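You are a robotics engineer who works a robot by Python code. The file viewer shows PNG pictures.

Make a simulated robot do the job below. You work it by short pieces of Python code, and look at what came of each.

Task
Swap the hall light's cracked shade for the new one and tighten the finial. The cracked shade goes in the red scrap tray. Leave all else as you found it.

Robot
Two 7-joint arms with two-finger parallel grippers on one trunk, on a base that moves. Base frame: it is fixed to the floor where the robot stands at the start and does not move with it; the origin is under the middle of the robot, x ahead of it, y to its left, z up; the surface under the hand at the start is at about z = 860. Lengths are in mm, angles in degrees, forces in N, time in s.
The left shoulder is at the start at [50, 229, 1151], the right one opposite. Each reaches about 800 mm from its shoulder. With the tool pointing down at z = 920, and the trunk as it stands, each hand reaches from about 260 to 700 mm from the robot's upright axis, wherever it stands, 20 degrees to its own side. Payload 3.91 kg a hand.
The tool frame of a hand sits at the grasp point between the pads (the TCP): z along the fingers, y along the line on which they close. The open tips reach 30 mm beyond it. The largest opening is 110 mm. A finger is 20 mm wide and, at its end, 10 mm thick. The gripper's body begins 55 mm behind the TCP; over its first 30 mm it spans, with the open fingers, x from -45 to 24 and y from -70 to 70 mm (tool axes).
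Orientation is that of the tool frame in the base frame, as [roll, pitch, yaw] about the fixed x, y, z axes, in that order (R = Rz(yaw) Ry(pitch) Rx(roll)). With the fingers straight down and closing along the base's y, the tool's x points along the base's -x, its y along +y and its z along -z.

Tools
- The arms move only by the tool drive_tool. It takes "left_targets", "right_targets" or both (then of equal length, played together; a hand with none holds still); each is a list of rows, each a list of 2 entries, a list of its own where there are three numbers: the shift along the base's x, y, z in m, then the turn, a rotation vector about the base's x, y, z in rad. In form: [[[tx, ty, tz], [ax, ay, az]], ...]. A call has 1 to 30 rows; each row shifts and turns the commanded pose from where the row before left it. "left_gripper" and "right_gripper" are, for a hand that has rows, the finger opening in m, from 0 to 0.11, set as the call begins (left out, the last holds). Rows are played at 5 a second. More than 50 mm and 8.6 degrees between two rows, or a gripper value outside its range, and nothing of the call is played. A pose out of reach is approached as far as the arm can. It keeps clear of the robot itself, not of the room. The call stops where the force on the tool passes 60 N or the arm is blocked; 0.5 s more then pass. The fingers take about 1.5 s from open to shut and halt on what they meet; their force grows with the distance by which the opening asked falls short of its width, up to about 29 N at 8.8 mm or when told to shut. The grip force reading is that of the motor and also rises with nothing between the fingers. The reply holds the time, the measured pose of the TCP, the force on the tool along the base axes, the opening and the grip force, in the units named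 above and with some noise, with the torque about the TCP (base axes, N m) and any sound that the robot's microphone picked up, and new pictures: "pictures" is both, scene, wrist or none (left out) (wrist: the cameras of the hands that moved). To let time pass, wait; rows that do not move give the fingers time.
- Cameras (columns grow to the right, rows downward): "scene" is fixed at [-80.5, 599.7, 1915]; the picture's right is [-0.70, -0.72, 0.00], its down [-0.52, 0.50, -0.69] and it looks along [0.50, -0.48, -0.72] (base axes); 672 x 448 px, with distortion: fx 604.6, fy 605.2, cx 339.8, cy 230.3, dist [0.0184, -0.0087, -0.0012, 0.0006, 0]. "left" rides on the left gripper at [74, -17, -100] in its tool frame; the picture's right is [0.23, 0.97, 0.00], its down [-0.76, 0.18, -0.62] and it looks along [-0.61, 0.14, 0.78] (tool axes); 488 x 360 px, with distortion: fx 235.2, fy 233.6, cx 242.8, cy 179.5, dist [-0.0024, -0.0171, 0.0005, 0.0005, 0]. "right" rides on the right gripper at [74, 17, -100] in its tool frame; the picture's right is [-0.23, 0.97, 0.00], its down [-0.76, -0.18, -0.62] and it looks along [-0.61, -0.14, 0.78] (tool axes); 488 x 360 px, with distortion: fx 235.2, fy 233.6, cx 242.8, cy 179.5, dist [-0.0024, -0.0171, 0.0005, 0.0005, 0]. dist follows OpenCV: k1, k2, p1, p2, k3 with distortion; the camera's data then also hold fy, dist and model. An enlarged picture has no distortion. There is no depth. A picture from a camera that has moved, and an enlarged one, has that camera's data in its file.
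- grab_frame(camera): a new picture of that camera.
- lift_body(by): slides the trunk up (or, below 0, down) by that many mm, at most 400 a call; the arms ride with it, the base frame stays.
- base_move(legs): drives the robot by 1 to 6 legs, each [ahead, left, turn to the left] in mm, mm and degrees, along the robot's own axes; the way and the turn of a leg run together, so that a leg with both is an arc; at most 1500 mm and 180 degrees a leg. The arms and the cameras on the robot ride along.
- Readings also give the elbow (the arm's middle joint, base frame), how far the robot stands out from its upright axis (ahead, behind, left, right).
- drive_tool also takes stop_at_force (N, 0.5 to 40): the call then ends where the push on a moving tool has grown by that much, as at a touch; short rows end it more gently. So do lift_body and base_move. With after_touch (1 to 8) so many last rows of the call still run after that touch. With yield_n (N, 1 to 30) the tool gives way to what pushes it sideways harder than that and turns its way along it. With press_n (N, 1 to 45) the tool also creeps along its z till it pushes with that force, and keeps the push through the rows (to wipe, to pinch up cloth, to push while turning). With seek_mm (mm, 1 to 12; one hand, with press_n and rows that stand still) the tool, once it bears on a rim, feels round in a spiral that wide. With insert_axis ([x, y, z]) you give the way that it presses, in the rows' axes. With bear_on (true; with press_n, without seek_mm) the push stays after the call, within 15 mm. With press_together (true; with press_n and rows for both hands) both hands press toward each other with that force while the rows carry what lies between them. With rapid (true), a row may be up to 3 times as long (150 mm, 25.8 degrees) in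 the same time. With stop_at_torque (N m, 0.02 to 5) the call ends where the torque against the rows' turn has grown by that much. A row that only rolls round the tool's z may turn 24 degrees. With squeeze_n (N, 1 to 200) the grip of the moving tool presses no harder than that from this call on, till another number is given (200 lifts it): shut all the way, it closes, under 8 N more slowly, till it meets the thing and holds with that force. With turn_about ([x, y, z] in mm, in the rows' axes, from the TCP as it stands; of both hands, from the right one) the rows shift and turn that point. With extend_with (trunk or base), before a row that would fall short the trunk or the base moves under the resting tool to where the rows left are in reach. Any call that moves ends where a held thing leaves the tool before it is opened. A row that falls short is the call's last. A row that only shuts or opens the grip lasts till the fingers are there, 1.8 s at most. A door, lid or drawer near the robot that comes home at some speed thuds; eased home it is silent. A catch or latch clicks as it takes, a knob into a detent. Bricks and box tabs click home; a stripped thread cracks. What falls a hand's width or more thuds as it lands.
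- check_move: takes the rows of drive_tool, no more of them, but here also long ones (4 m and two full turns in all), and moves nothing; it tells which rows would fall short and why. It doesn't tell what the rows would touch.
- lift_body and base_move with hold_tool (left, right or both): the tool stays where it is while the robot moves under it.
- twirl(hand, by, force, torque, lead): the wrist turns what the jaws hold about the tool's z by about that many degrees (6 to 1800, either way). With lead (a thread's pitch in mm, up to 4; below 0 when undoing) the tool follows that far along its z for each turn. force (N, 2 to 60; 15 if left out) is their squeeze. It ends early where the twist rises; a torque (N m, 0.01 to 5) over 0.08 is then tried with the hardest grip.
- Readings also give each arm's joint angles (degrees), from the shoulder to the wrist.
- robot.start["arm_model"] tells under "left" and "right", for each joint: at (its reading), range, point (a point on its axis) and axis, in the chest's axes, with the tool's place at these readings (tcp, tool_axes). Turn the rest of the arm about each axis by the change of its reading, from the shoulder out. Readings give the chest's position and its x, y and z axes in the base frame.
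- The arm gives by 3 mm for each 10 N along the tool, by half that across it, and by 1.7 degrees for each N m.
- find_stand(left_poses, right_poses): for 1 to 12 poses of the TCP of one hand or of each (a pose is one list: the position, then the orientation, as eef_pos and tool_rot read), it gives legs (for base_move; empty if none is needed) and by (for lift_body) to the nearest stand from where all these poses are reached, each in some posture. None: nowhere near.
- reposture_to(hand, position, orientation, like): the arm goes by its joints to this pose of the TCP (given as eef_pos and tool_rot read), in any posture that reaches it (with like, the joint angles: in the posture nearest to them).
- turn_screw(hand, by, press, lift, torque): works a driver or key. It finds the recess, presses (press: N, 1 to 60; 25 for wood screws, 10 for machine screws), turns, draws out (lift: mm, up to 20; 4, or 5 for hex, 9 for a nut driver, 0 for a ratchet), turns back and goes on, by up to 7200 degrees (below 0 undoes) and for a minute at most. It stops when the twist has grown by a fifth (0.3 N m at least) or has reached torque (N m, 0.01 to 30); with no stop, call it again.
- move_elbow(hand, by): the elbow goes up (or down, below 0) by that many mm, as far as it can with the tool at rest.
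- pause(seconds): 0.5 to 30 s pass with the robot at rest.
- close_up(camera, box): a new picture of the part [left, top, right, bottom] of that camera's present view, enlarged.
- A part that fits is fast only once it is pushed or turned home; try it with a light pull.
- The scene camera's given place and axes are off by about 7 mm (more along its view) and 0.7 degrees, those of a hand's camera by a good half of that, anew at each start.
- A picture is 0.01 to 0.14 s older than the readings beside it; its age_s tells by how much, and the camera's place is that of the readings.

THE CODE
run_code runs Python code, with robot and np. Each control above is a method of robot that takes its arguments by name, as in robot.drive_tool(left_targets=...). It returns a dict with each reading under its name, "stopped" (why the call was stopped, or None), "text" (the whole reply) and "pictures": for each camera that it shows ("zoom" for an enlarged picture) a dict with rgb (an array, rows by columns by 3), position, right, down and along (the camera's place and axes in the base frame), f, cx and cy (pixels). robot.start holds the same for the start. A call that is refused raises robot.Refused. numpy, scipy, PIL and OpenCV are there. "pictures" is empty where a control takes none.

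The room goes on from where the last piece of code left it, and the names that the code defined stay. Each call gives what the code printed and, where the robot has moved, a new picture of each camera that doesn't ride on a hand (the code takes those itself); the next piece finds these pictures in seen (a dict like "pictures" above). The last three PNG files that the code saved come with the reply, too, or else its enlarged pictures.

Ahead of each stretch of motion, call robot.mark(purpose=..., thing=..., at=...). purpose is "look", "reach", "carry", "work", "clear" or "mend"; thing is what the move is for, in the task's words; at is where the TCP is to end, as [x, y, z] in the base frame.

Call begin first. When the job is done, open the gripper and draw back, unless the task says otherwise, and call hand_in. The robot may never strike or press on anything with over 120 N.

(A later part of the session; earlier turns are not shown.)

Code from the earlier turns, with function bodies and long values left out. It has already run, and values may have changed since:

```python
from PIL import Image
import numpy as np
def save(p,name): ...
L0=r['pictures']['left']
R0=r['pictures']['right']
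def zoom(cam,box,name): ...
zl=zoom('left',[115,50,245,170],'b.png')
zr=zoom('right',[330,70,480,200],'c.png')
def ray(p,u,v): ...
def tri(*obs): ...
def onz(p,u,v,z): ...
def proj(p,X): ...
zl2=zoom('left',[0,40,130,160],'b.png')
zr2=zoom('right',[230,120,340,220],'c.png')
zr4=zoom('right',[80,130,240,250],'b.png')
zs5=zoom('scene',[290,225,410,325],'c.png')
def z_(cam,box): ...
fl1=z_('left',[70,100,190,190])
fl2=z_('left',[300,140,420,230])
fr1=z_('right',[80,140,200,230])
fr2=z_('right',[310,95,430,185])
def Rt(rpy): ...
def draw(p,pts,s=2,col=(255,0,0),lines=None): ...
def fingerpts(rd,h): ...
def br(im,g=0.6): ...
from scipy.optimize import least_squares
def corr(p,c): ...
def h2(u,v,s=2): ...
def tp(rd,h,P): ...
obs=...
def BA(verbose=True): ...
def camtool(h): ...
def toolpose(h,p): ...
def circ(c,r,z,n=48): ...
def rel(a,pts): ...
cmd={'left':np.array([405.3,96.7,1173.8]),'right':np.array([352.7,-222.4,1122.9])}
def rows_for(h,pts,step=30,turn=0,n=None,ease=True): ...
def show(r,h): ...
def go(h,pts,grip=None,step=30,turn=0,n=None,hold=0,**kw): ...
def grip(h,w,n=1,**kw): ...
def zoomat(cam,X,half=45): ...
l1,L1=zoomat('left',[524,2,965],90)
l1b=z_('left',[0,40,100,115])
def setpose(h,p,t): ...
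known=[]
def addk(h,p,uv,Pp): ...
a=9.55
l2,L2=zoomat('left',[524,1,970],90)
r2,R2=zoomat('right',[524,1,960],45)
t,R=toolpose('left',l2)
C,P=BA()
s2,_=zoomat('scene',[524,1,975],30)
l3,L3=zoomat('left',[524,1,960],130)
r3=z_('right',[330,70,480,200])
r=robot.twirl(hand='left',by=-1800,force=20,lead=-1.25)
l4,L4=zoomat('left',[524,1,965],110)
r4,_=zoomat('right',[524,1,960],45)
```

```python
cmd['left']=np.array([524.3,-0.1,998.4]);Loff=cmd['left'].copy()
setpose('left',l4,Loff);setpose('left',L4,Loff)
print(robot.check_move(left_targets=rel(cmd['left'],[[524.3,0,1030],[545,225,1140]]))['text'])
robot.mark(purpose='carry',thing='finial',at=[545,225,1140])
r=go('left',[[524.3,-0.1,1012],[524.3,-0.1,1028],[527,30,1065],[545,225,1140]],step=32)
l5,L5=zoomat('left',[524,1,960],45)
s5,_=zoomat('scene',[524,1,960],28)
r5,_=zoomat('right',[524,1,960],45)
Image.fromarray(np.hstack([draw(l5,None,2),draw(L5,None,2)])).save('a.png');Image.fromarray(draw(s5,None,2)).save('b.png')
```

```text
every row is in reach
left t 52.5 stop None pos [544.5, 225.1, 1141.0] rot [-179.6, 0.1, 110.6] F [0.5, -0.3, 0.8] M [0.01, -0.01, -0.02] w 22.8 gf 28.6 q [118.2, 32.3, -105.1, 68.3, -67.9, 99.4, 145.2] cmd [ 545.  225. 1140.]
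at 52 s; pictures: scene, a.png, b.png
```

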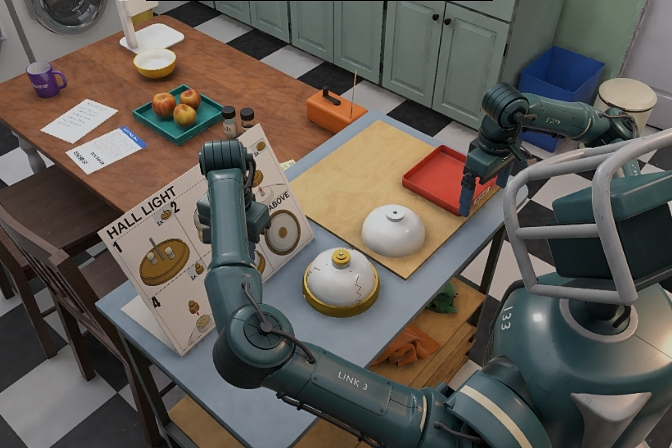

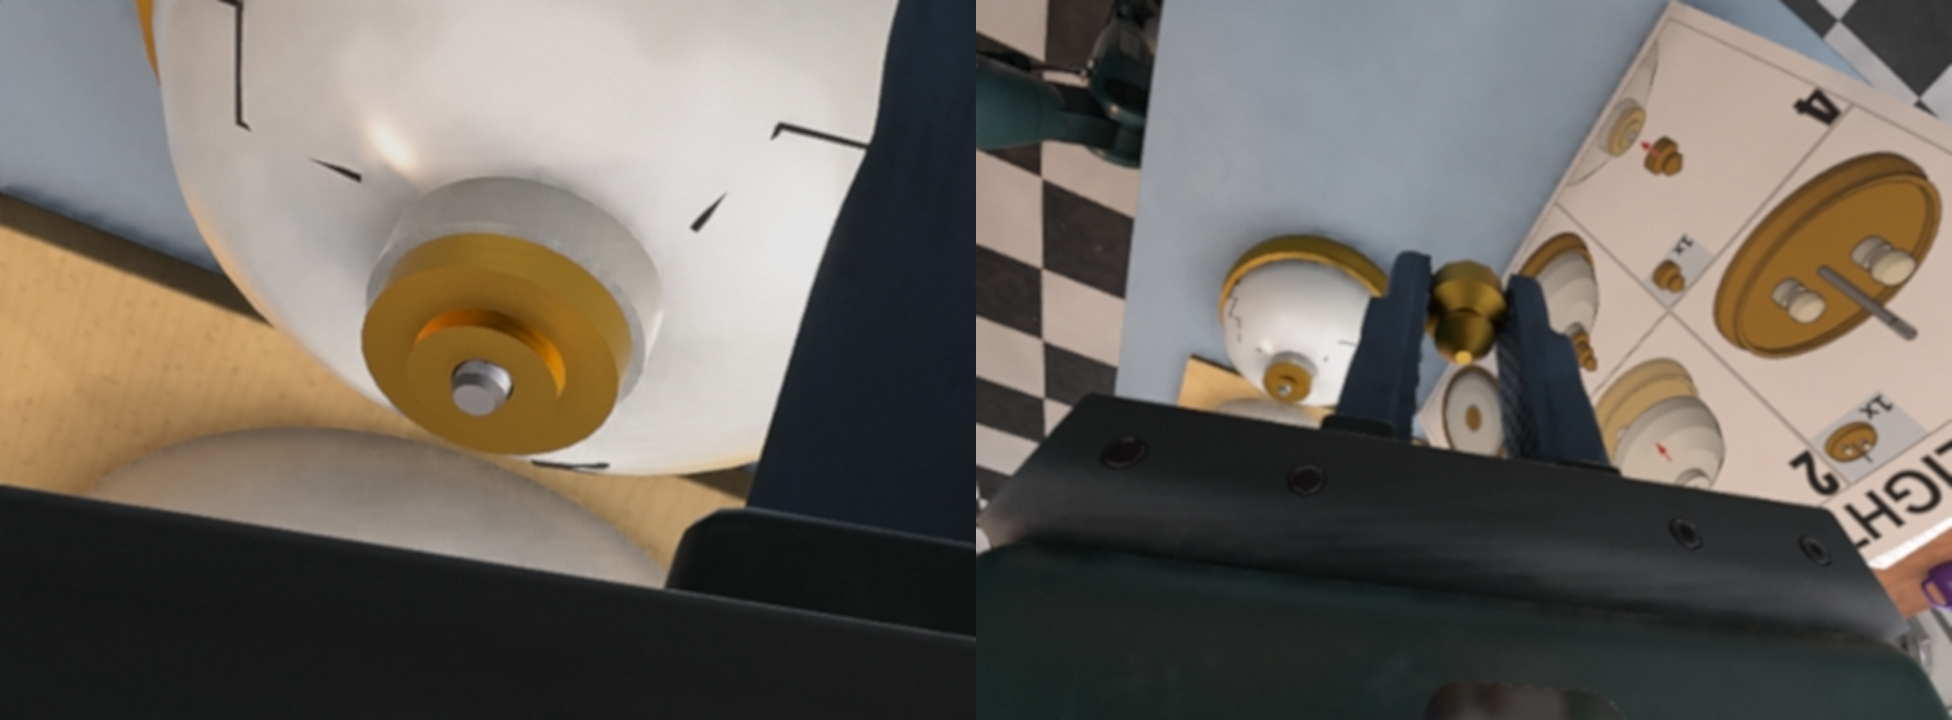

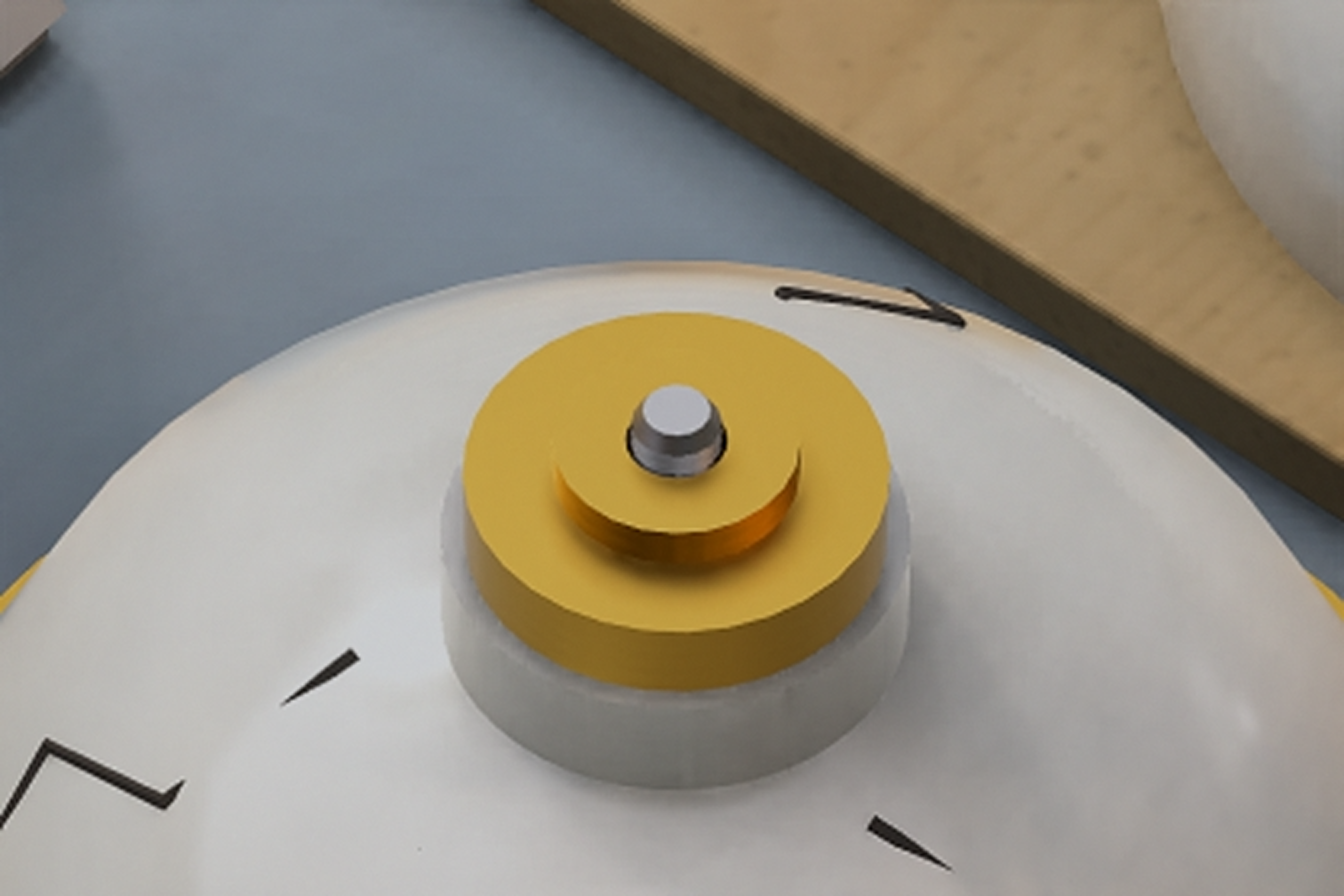

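```python
for p in(l5,L5): setpose('left',p,[545.5,225,1140.3])
obs['stem']=[('scene',s5,h2(677,410)),('left',l5,h2(476,399))]
obs['dash']+=[('scene',s5,h2(872,823)),('left',l5,h2(361,178)),('left',l4,h2(347,163))]
obs['dash2']+=[('scene',s5,h2(356,654)),('left',l5,h2(694,229)),('left',l4,h2(658,222))]
cmd['right']=np.array([353.2,-221.7,1122.6])
robot.mark(purpose='reach',thing='cap under the finial',at=[524,1,982])
r=go('right',[[505,-22,1055],[524,1,1012]],grip=52,step=32)
r6,R6=zoomat('right',[524,1,960],90);print(toolpose('right',r6)[0])
l6,_=zoomat('left',[524,1,965],45);print(toolpose('left',l6)[0])
s6,_=zoomat('scene',[524,1,970],35)
Image.fromarray(draw(r6,None,3)).save('a.png');Image.fromarray(br(draw(s6,None,2))).save('b.png');Image.fromarray(br(draw(l6,None,2))).save('c.png')
```

```text
right t 55.8 stop None pos [523.0, 3.0, 1013.0] rot [-180.0, 0.0, -179.9] F [-0.8, 0.2, -0.6] M [-0.02, 0.0, -0.01] w 52.3 gf 0.1 q [96.5, 7.3, -90.3, 67.6, -84.2, 93.0, -119.6] cmd [ 524.    1. 1012.]
[ 523.46810764    0.56062416 1013.38160484]
[ 544.5361976   224.494398   1139.37941776]
at 56 s; pictures: scene, a.png, b.png, c.png
```

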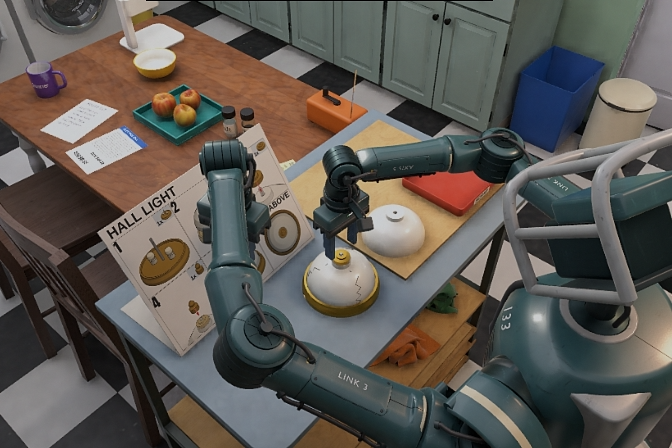

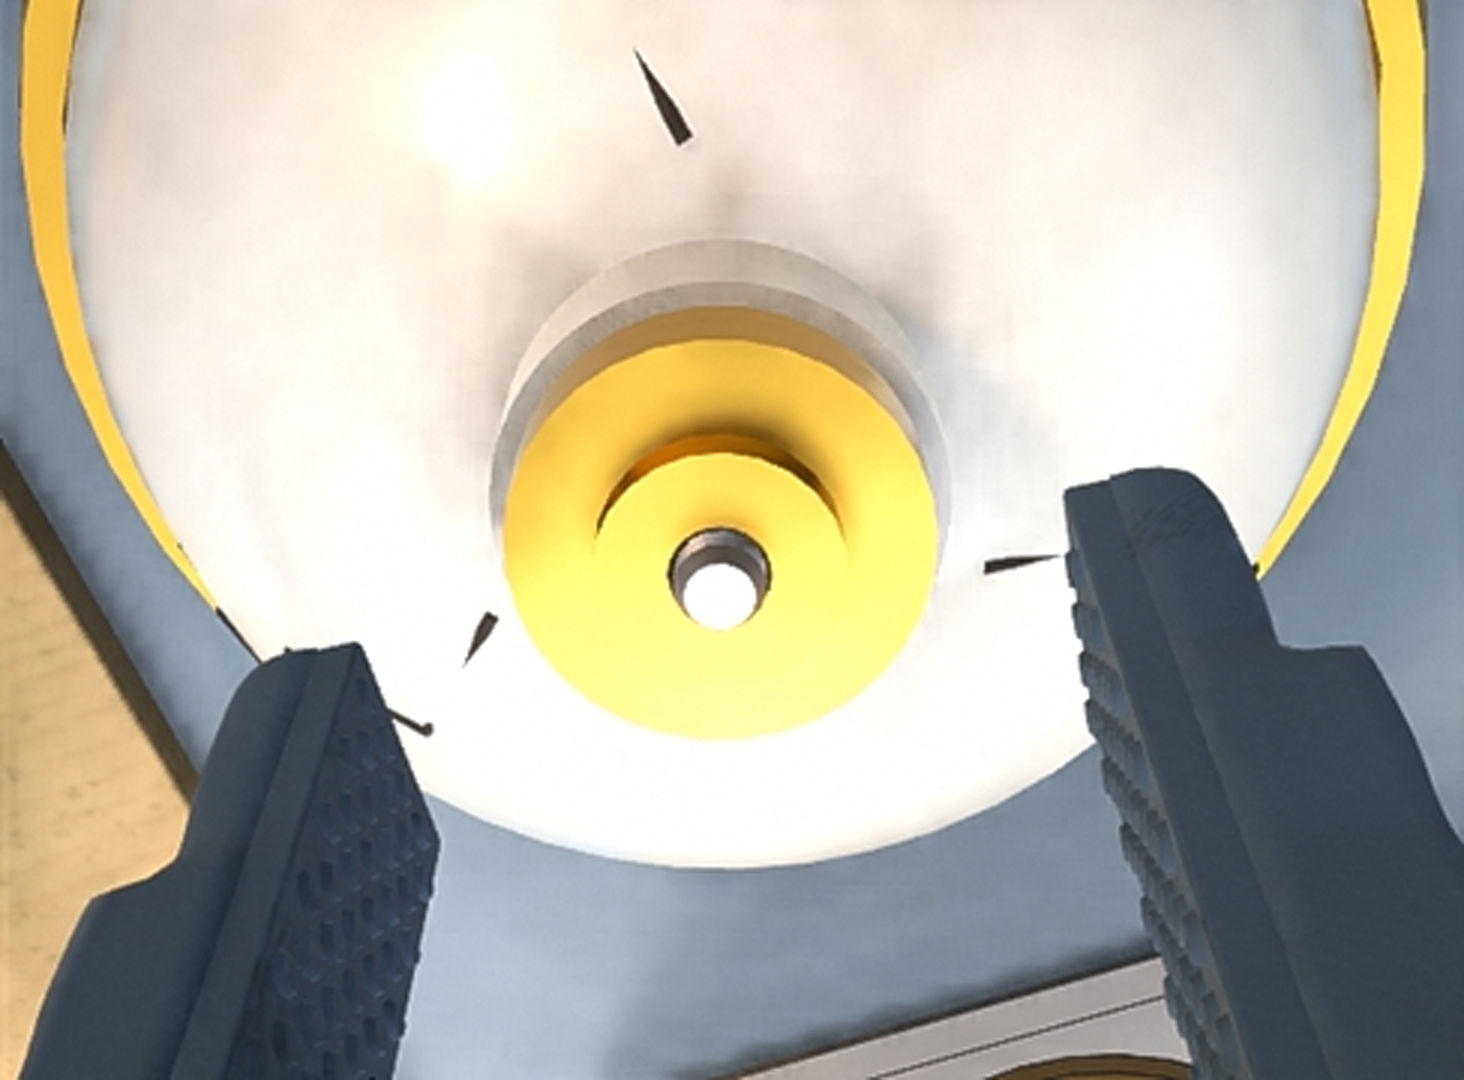

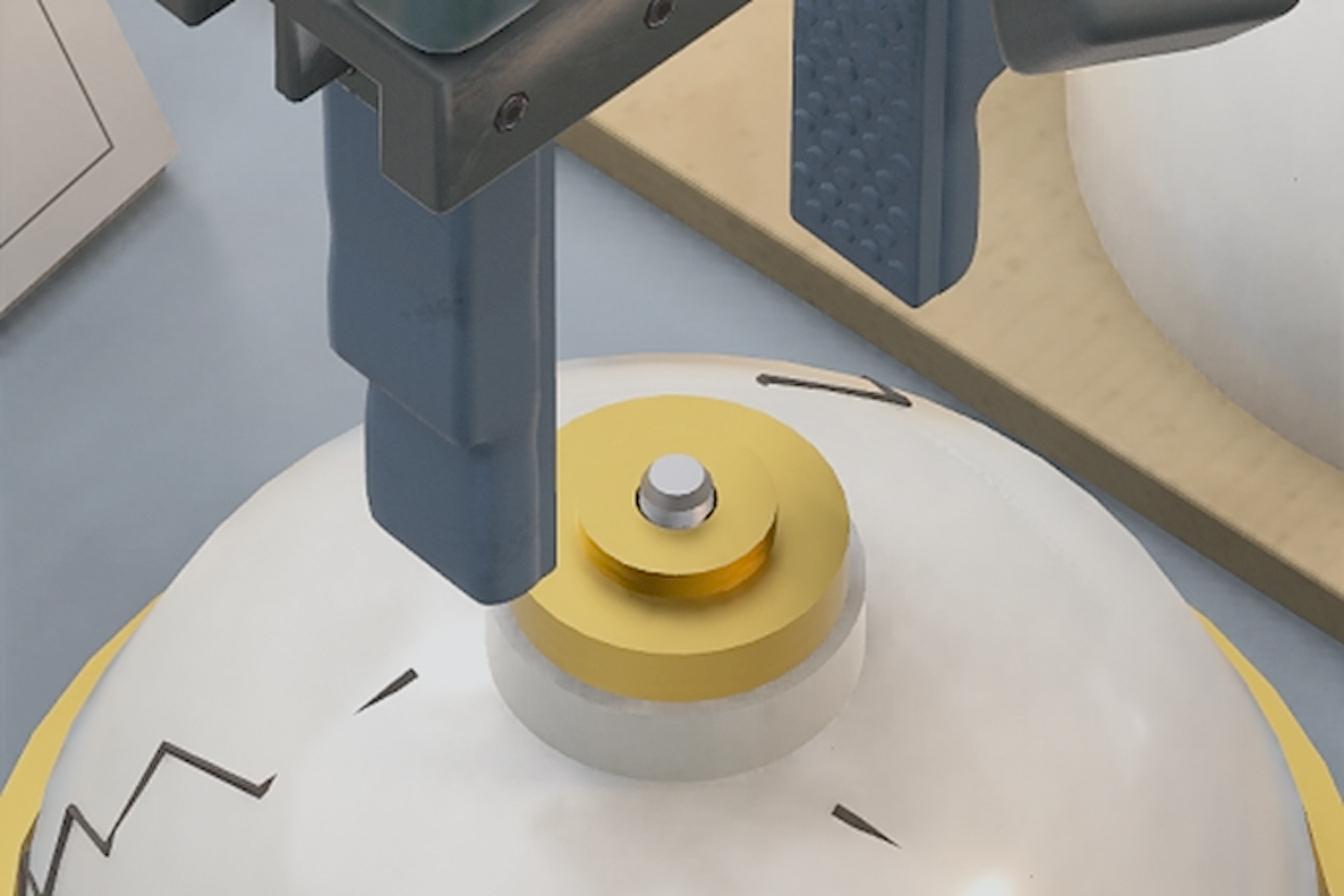

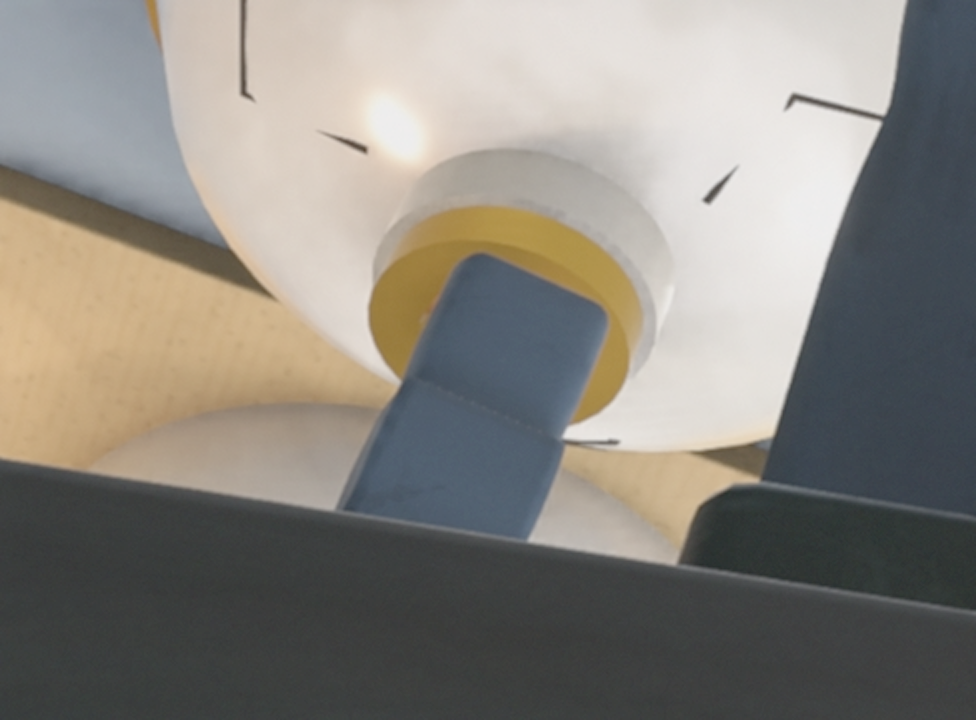

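```python
setpose('right',r6,cmd['right']);setpose('right',R6,cmd['right'])
for v,ps in dict(l0=(L0,zl,zl2,fl1,fl2),r0=(R0,zr,zr2,zr4,fr1,fr2,r2),l1=(l1,L1,l1b),l2=(l2,L2),l4=(l4,L4),l5=(l5,L5),r6=(r6,R6)).items():
    for p in ps: p['view']=v
known=[(c,p,uv,X,'l2' if p is r2 else p['view']) for c,p,uv,X in known]
def addk(h,p,uv,Pp,cam=None,pic=None):
    t,R=toolpose(h,p);known.append((cam or h,pic if pic is not None else p,uv,t+R@np.array(Pp,float),p['view']))
w=26.1
addk('right',r6,h2(359,641,3),(a,-w,30));addk('right',r6,h2(441,840,3),(-a,-w,30));addk('right',r6,h2(1063,490,3),(a,w,30))
addk('right',r6,h2(916,309),(a,-w,30),'scene',s6);addk('right',r6,h2(791,216),(-a,-w,30),'scene',s6);addk('right',r6,h2(557,569),(a,w,30),'scene',s6)
addk('left',l2,h2(883,532),(a,-16.9,30),'scene',s2)
obs['stem'].append(('right',r6,h2(720,596,3)));obs['dash'].append(('right',r6,h2(686,142,3)));obs['dash2'].append(('right',r6,h2(984,568,3)))
vs={'l0':.7,'r0':.7,'l1':.4,'l2':.4,'l4':1,'l5':1.5,'r6':1.}
def BA(verbose=True):
    names=list(obs);cams=['left','right','scene'];V=list(vs);n0=18+3*len(V)
    x0=np.concatenate([np.zeros(n0)]+[tri(*[(p,*uv) for c,p,uv in obs[n]])[0] for n in names])
    sig=np.array([3,3,3,.35,.35,.35]*2+[6,6,10,.6,.6,.6]+[vs[v] for v in V for _ in range(3)])
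    def f(x):
        C={c:x[6*i:6*i+6] for i,c in enumerate(cams)};res=list(x[:n0]/sig);O={v:x[18+3*i:21+3*i] for i,v in enumerate(V)};O[None]=np.zeros(3)
        def e(c,p,uv,X):
            q=corr(p,C[c]);X=X-O[p.get('view')];d=np.linalg.norm(X-q['position'])
            return (proj(q,X)[0]-uv)/p['f']*d/(0.1+0.0008*d if c!='scene' else 0.35)
        for c,p,uv,X,v in known: res+=list(e(c,p,uv,X+O[v]))
        for i,n in enumerate(names):
            for c,p,uv in obs[n]: res+=list(e(c,p,uv,x[n0+3*i:n0+3+3*i]))
        return np.array(res)
    s=least_squares(f,x0)
    C={c:s.x[6*i:6*i+6] for i,c in enumerate(cams)};P={n:s.x[n0+3*i:n0+3+3*i] for i,n in enumerate(names)};O={v:s.x[18+3*i:21+3*i] for i,v in enumerate(V)}
    for D_ in(C,O,P):
        for c in D_: print(c,D_[c].round(2))
    print('res rms,max',s.fun[n0:].std().round(2),abs(s.fun[n0:]).max().round(1))
    return C,P,O
C,P,O=BA()
print('stem in right cmd frame',P['stem']-O['r6'])
c=(P['stem']-O['r6'])[:2];zt=(P['stem']-O['r6'])[2]
M=np.vstack([circ(c,11,zt-4,24),circ(c,19,zt-8,36),circ(c,19,zt-16,36),circ(c,21,zt-16,36),circ(c,21,zt-27,36)])
Image.fromarray(draw(corr(r6,C['right']),M,3)).save('a.png');Image.fromarray(draw(corr(s5,C['scene']),M+O['r6'],2)).save('b.png')
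```

```text
left [-0.17 -0.35  3.82  0.12 -0.17 -0.24]
right [-0.65  0.73  4.52 -0.02  0.02  0.07]
scene [ 5.39 -3.22 12.97 -0.    0.06 -0.03]
l0 [ 0.45 -0.13 -0.54]
r0 [0.06 0.11 0.05]
l1 [0.29 0.11 0.14]
l2 [-0.23 -0.4  -0.04]
l4 [-0.41  1.06  0.22]
l5 [-0.27  0.53 -0.57]
r6 [-0.87  0.76  0.4 ]
tip [523.94   0.79 993.72]
crk [478.08  -1.97 931.88]
dash [495.81   4.17 937.72]
hole [ 546.42 -193.01  939.18]
bc [ 434.83 -112.19  866.73]
dash2 [541.66  23.49 937.61]
crk2 [562.42  42.15 923.46]
crk3 [541.44 -53.08 923.22]
crk4 [552.2  -56.7  916.58]
stem [524.38   0.53 966.24]
res rms,max 0.8 2.8
stem in right cmd frame [525.25087586  -0.22770248 965.8393251 ]
at 56 s; pictures: a.png, b.png
```

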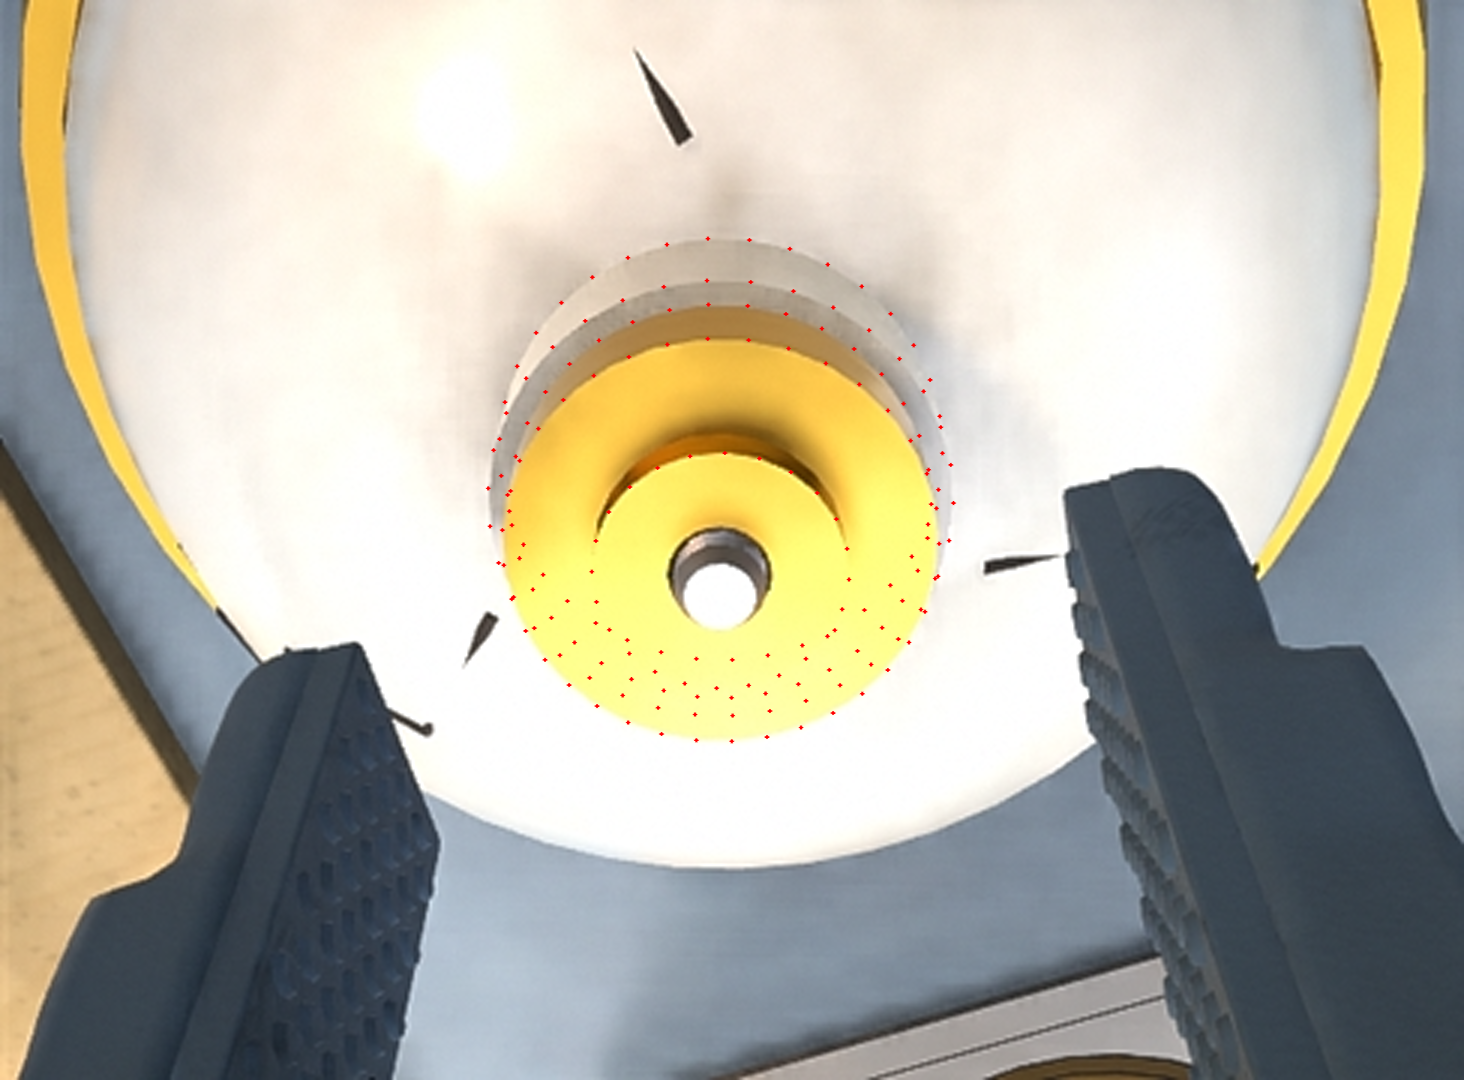

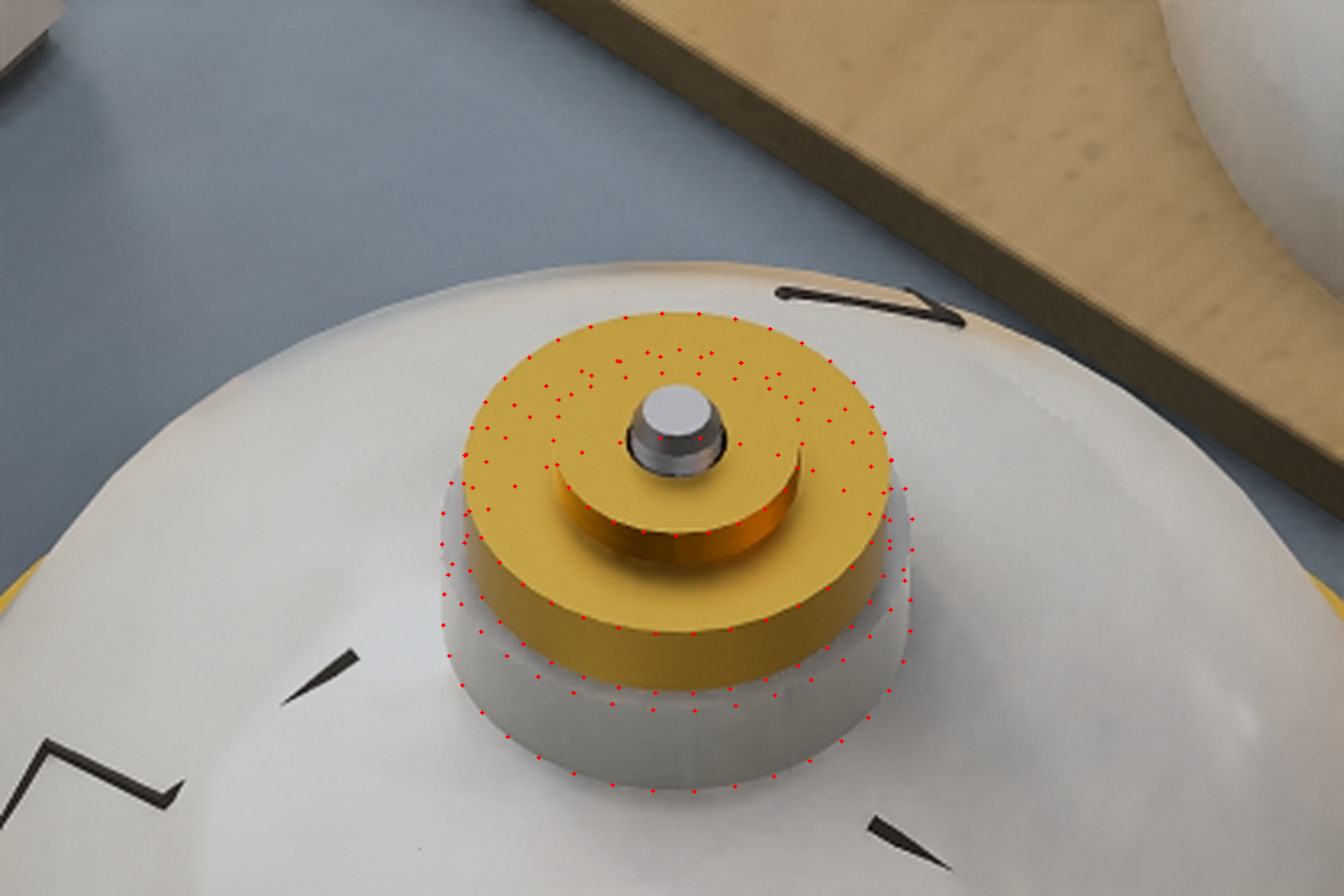

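```python
AX=np.array([525.2,-0.2])
robot.mark(purpose='reach',thing='cap under the finial',at=[*AX,981.3])
r=go('right',[[*AX,981.3]],grip=47,step=15)
r=grip('right',0,squeeze_n=20)
r7,R7=zoomat('right',[524,1,958],100);setpose('right',r7,cmd['right'])
s7,_=zoomat('scene',[524,1,960],35)
Image.fromarray(draw(corr(r7,C['right']),M,3)).save('a.png');Image.fromarray(br(draw(s7,None,2))).save('b.png')
```

```text
right t 56.8 stop None pos [525.3, -0.5, 981.7] rot [-180.0, 0.1, -179.9] F [0.7, -0.3, 0.4] M [0.03, 0.03, -0.01] w 47.6 gf 0.0 q [93.8, 7.7, -91.8, 68.1, -86.1, 90.2, -119.7] cmd [525.2  -0.2 981.3]
right t 58.1 stop None pos [524.8, -0.2, 981.5] rot [-180.0, 0.1, -180.0] F [0.2, -0.2, 2.1] M [-0.02, -0.01, -0.01] w 35.7 gf 16.5 q [93.8, 7.7, -91.7, 68.1, -86.0, 90.3, -119.7] cmd [525.2  -0.2 981.3]
at 58 s; pictures: scene, a.png, b.png
```

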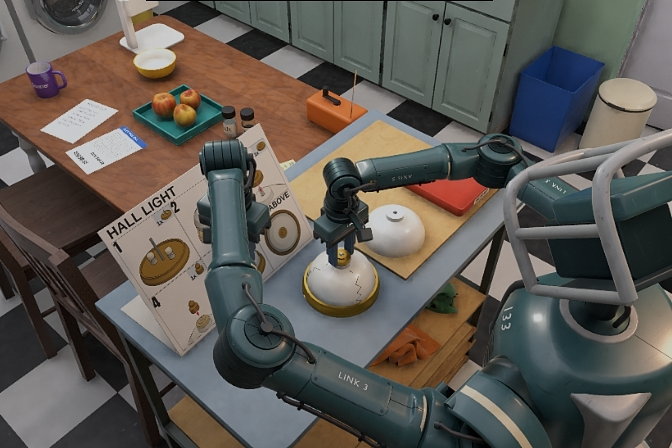

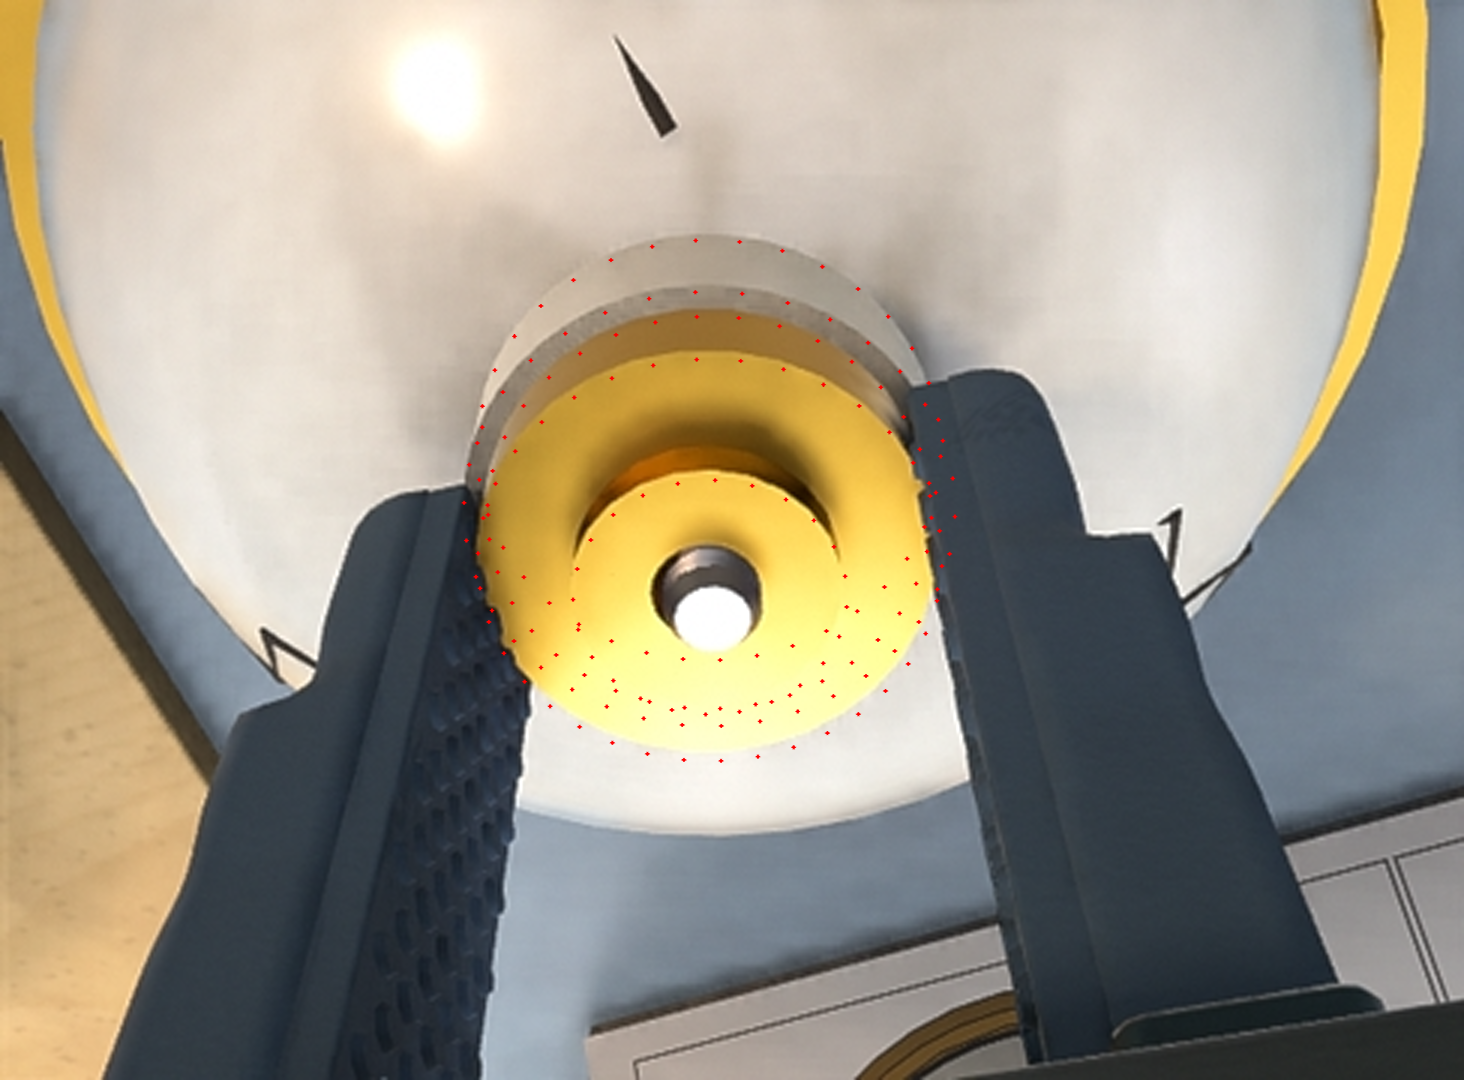

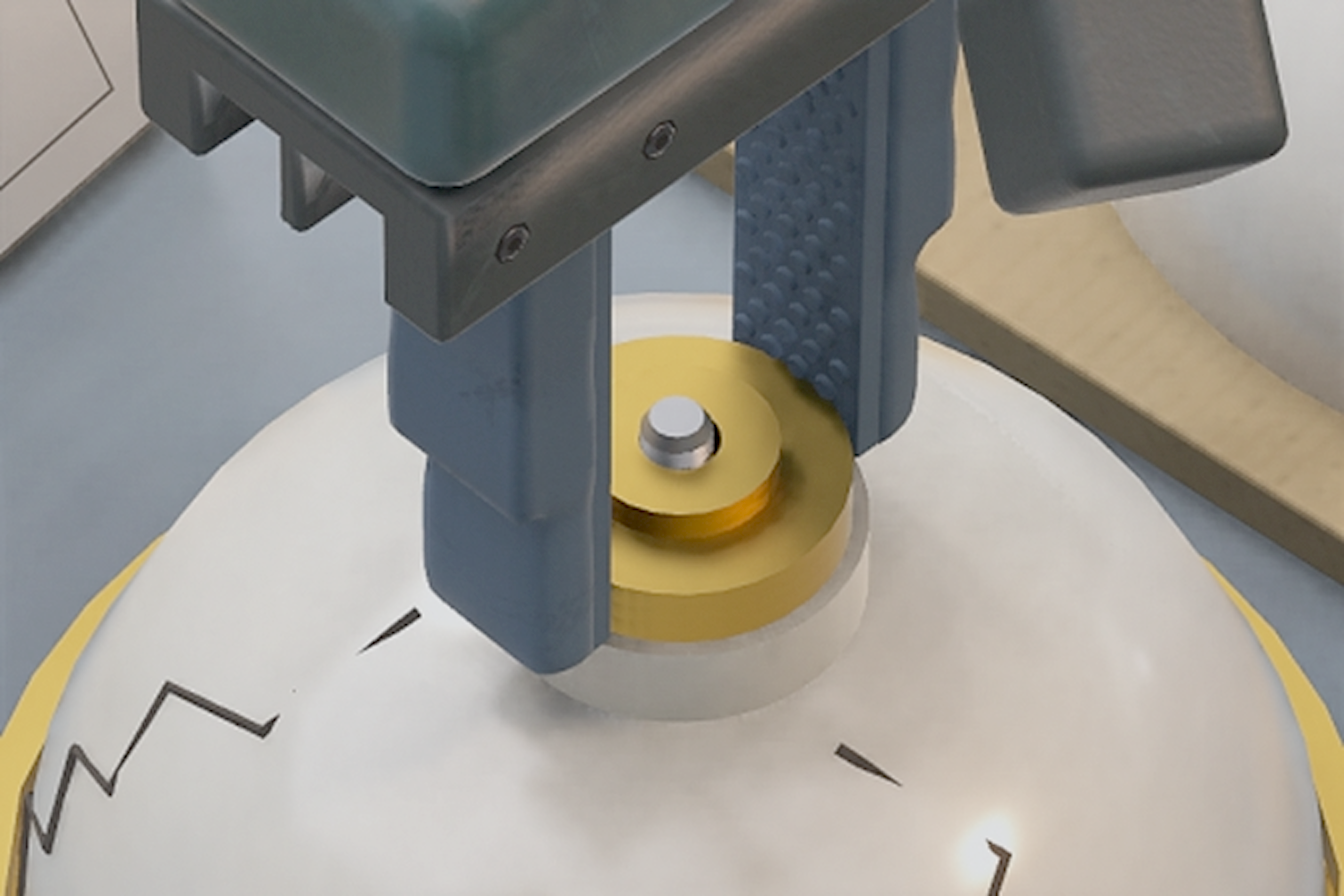

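```python
CP=np.array([410,-62.])
robot.mark(purpose='carry',thing='cap under the finial',at=[*CP,892])
r=go('right',[[*AX,995],[*AX,1006],[500,-13,1014],[445,-43,990],[412,-61,935],[*CP,899]],step=24)
r8,R8=zoomat('right',[*CP,875],120)
s8,_=zoomat('scene',[*CP,875],35)
Image.fromarray(draw(r8,None,2)).save('a.png');Image.fromarray(br(draw(s8,None,1))).save('b.png')
q=corr(s5,C['scene'])
q=corr(zs5,C['scene']);print([onz(q,585,249,z) for z in(858,860,862)])
```

```text
right t 61.1 stop None pos [410.0, -62.8, 898.2] rot [-180.0, 0.0, -180.0] F [0.5, 0.3, 0.0] M [-0.01, 0.0, 0.03] w 35.7 gf 16.3 q [87.3, 26.6, -98.2, 105.2, -94.8, 81.6, -100.8] cmd [410. -62. 899.]
[array([ 435.2, -113.8,  858. ]), array([ 434.3, -112.4,  860. ]), array([ 433.3, -111.1,  862. ])]
at 61 s; pictures: scene, a.png, b.png
```

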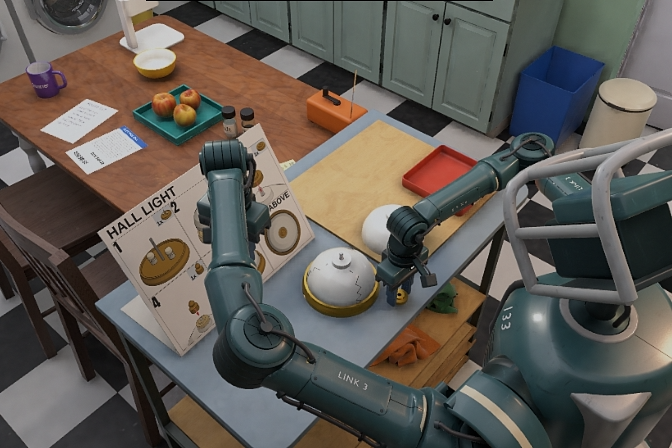

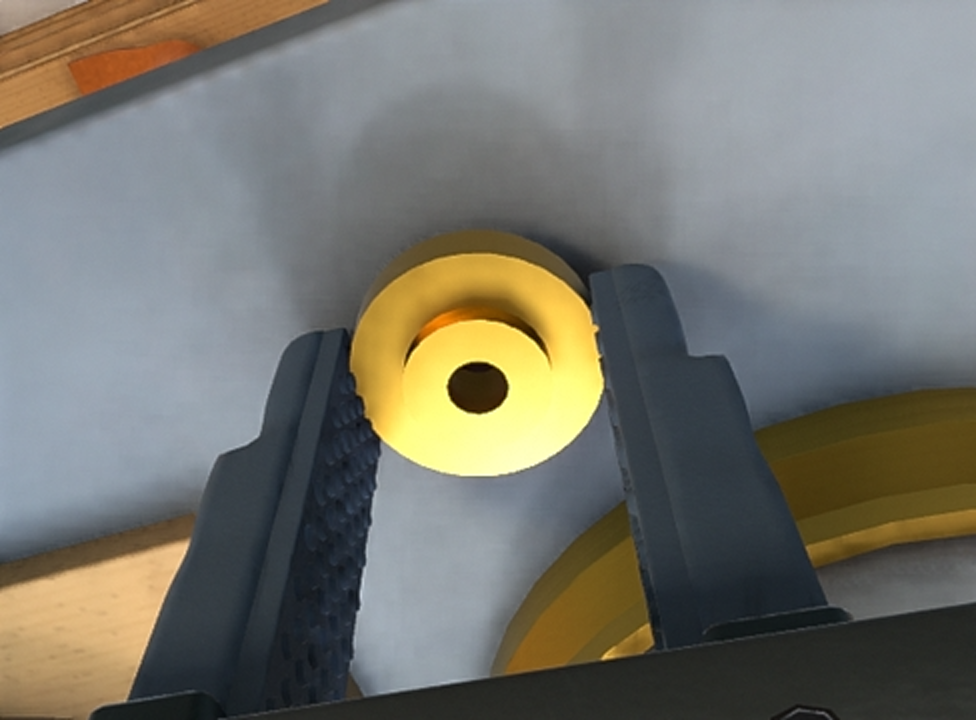

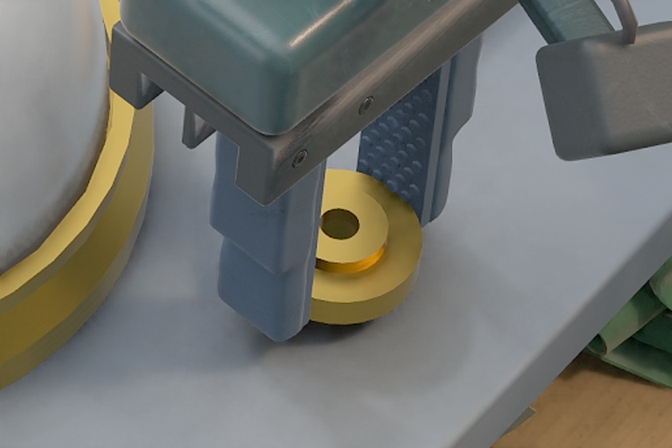

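```python
r=go('right',[[*CP,890.5]],n=6,ease=False,stop_at_force=3)
```

```text
right t 62.5 stop None pos [409.8, -62.0, 891.4] rot [-180.0, 0.1, -180.0] F [-0.3, 0.5, -0.3] M [0.01, 0.03, -0.01] w 35.7 gf 16.5 q [86.5, 26.3, -98.7, 104.9, -95.6, 81.0, -100.7] cmd [410.  -62.  890.5]
at 63 s; pictures: scene
```

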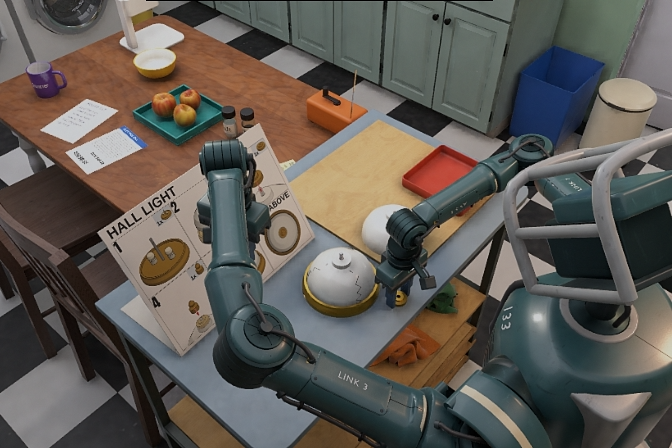

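```python
r=go('right',[[*CP,888.5]],n=2,stop_at_force=3)
s8,_=zoomat('scene',[*CP,870],30);Image.fromarray(br(draw(s8,None,1))).save('b.png')
```

```text
right t 63.7 stop stopped in row 2 (right hand): the force on the tool changed by as much as was asked; the commanded pose now lies on the row's line, as far along as the tool got pos [410.2, -62.7, 891.1] rot [-180.0, 0.1, -180.0] F [-0.3, -0.9, 0.2] M [0.01, 0.01, 0.01] w 35.7 gf 16.1 q [86.5, 26.4, -98.7, 105.1, -95.8, 80.9, -100.7] cmd [410.2 -62.7 891.1]
clock: 63.7
left_eef_pos: [544.4, 225.0, 1140.5]
left_tool_rot: [-179.6, 0.1, 110.6]
left_contact_force: [-0.1, 0.5, -0.7]
left_moment: [-0.01, 0.02, 0.0]
left_grip_width: 22.8
left_finger_force: 28.6
left_joint angles: [118.2, 32.3, -105.1, 68.4, -67.9, 99.4, 145.3]
left_elbow: [293.4, 379.5, 1273.3]
right_eef_pos: [410.2, -62.7, 891.1]
right_tool_rot: [-180.0, 0.1, -180.0]
right_contact_force: [-0.3, -0.9, 0.2]
right_moment: [0.01, 0.01, 0.01]
right_grip_width: 35.7
right_finger_force: 16.1
right_joint angles: [86.5, 26.4, -98.7, 105.1, -95.8, 80.9, -100.7]
right_elbow: [337.5, -350.5, 1132.2]
right joints allow a turn about the tool's z of: [270.0, -70.0]
trunk travel left (down, up): [-370.0, 133.0]
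robot x, y, heading: [-2.6, -0.5, 0.1]
stands out: [606.0, 295.0, 448.0, 408.0]
chest position: [0.2, 0.2, 1151.0]
chest axes: [[1.0, 0.0, 0.0], [0.0, 1.0, 0.0], [0.0, 0.0, 1.0]]
stopped in row 2 (right hand): the force on the tool changed by as much as was asked; the commanded pose now lies on the row's line, as far along as the tool got
at 64 s; pictures: scene, b.png
```

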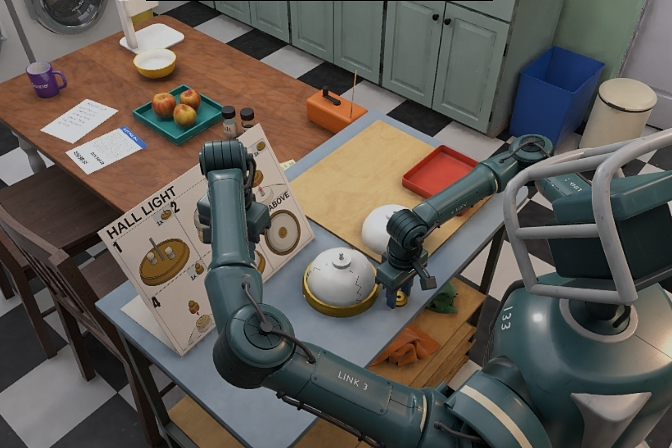

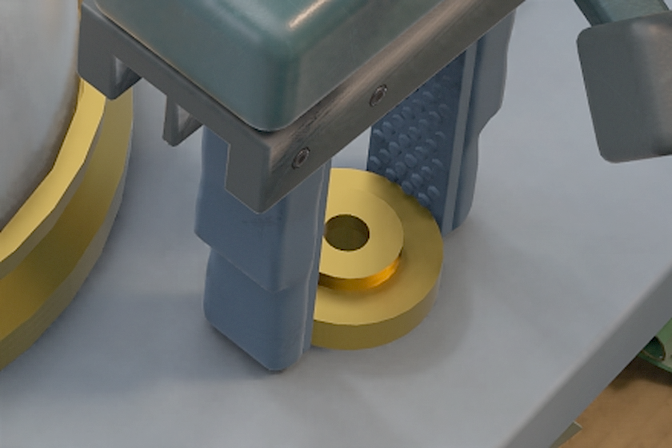

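```python
cmd['right']=np.array([*CP,890.8])
robot.mark(purpose='clear',thing='cap under the finial',at=[*CP,891])
r=grip('right',56)
robot.mark(purpose='reach',thing='cracked shade',at=[525,0.1,970.3])
AX=np.array([524.9,0.1])
r=go('right',[[*CP,910],[418,-58,965],[465,-30,1008],[515,-4,1014],[*AX,995],[*AX,970.3]],step=26)
r9,R9=zoomat('right',[524,1,950],100);setpose('right',r9,cmd['right'])
s9,_=zoomat('scene',[524,1,950],35)
MN=np.vstack([circ(AX,3,965.8,12),circ(AX,21,949.8,36),circ(AX,21,938.8,36)])
Image.fromarray(draw(corr(r9,C['right']),MN,3)).save('a.png');Image.fromarray(br(draw(s9,None,2))).save('b.png')
```

```text
right t 64.5 stop None pos [410.2, -62.7, 891.1] rot [-180.0, 0.1, -180.0] F [-0.6, 0.2, -0.9] M [-0.04, -0.03, 0.0] w 55.8 gf 0.0 q [86.5, 26.4, -98.7, 105.1, -95.8, 80.9, -100.7] cmd [410.  -62.  890.8]
right t 67.6 stop None pos [524.7, 0.5, 967.9] rot [-180.0, 0.1, -180.0] F [0.0, -0.5, 0.5] M [0.01, -0.01, -0.04] w 55.8 gf 0.0 q [92.3, 7.9, -92.1, 68.5, -87.1, 89.2, -119.5] cmd [524.9   0.1 970.3]
at 68 s; pictures: scene, a.png, b.png
```

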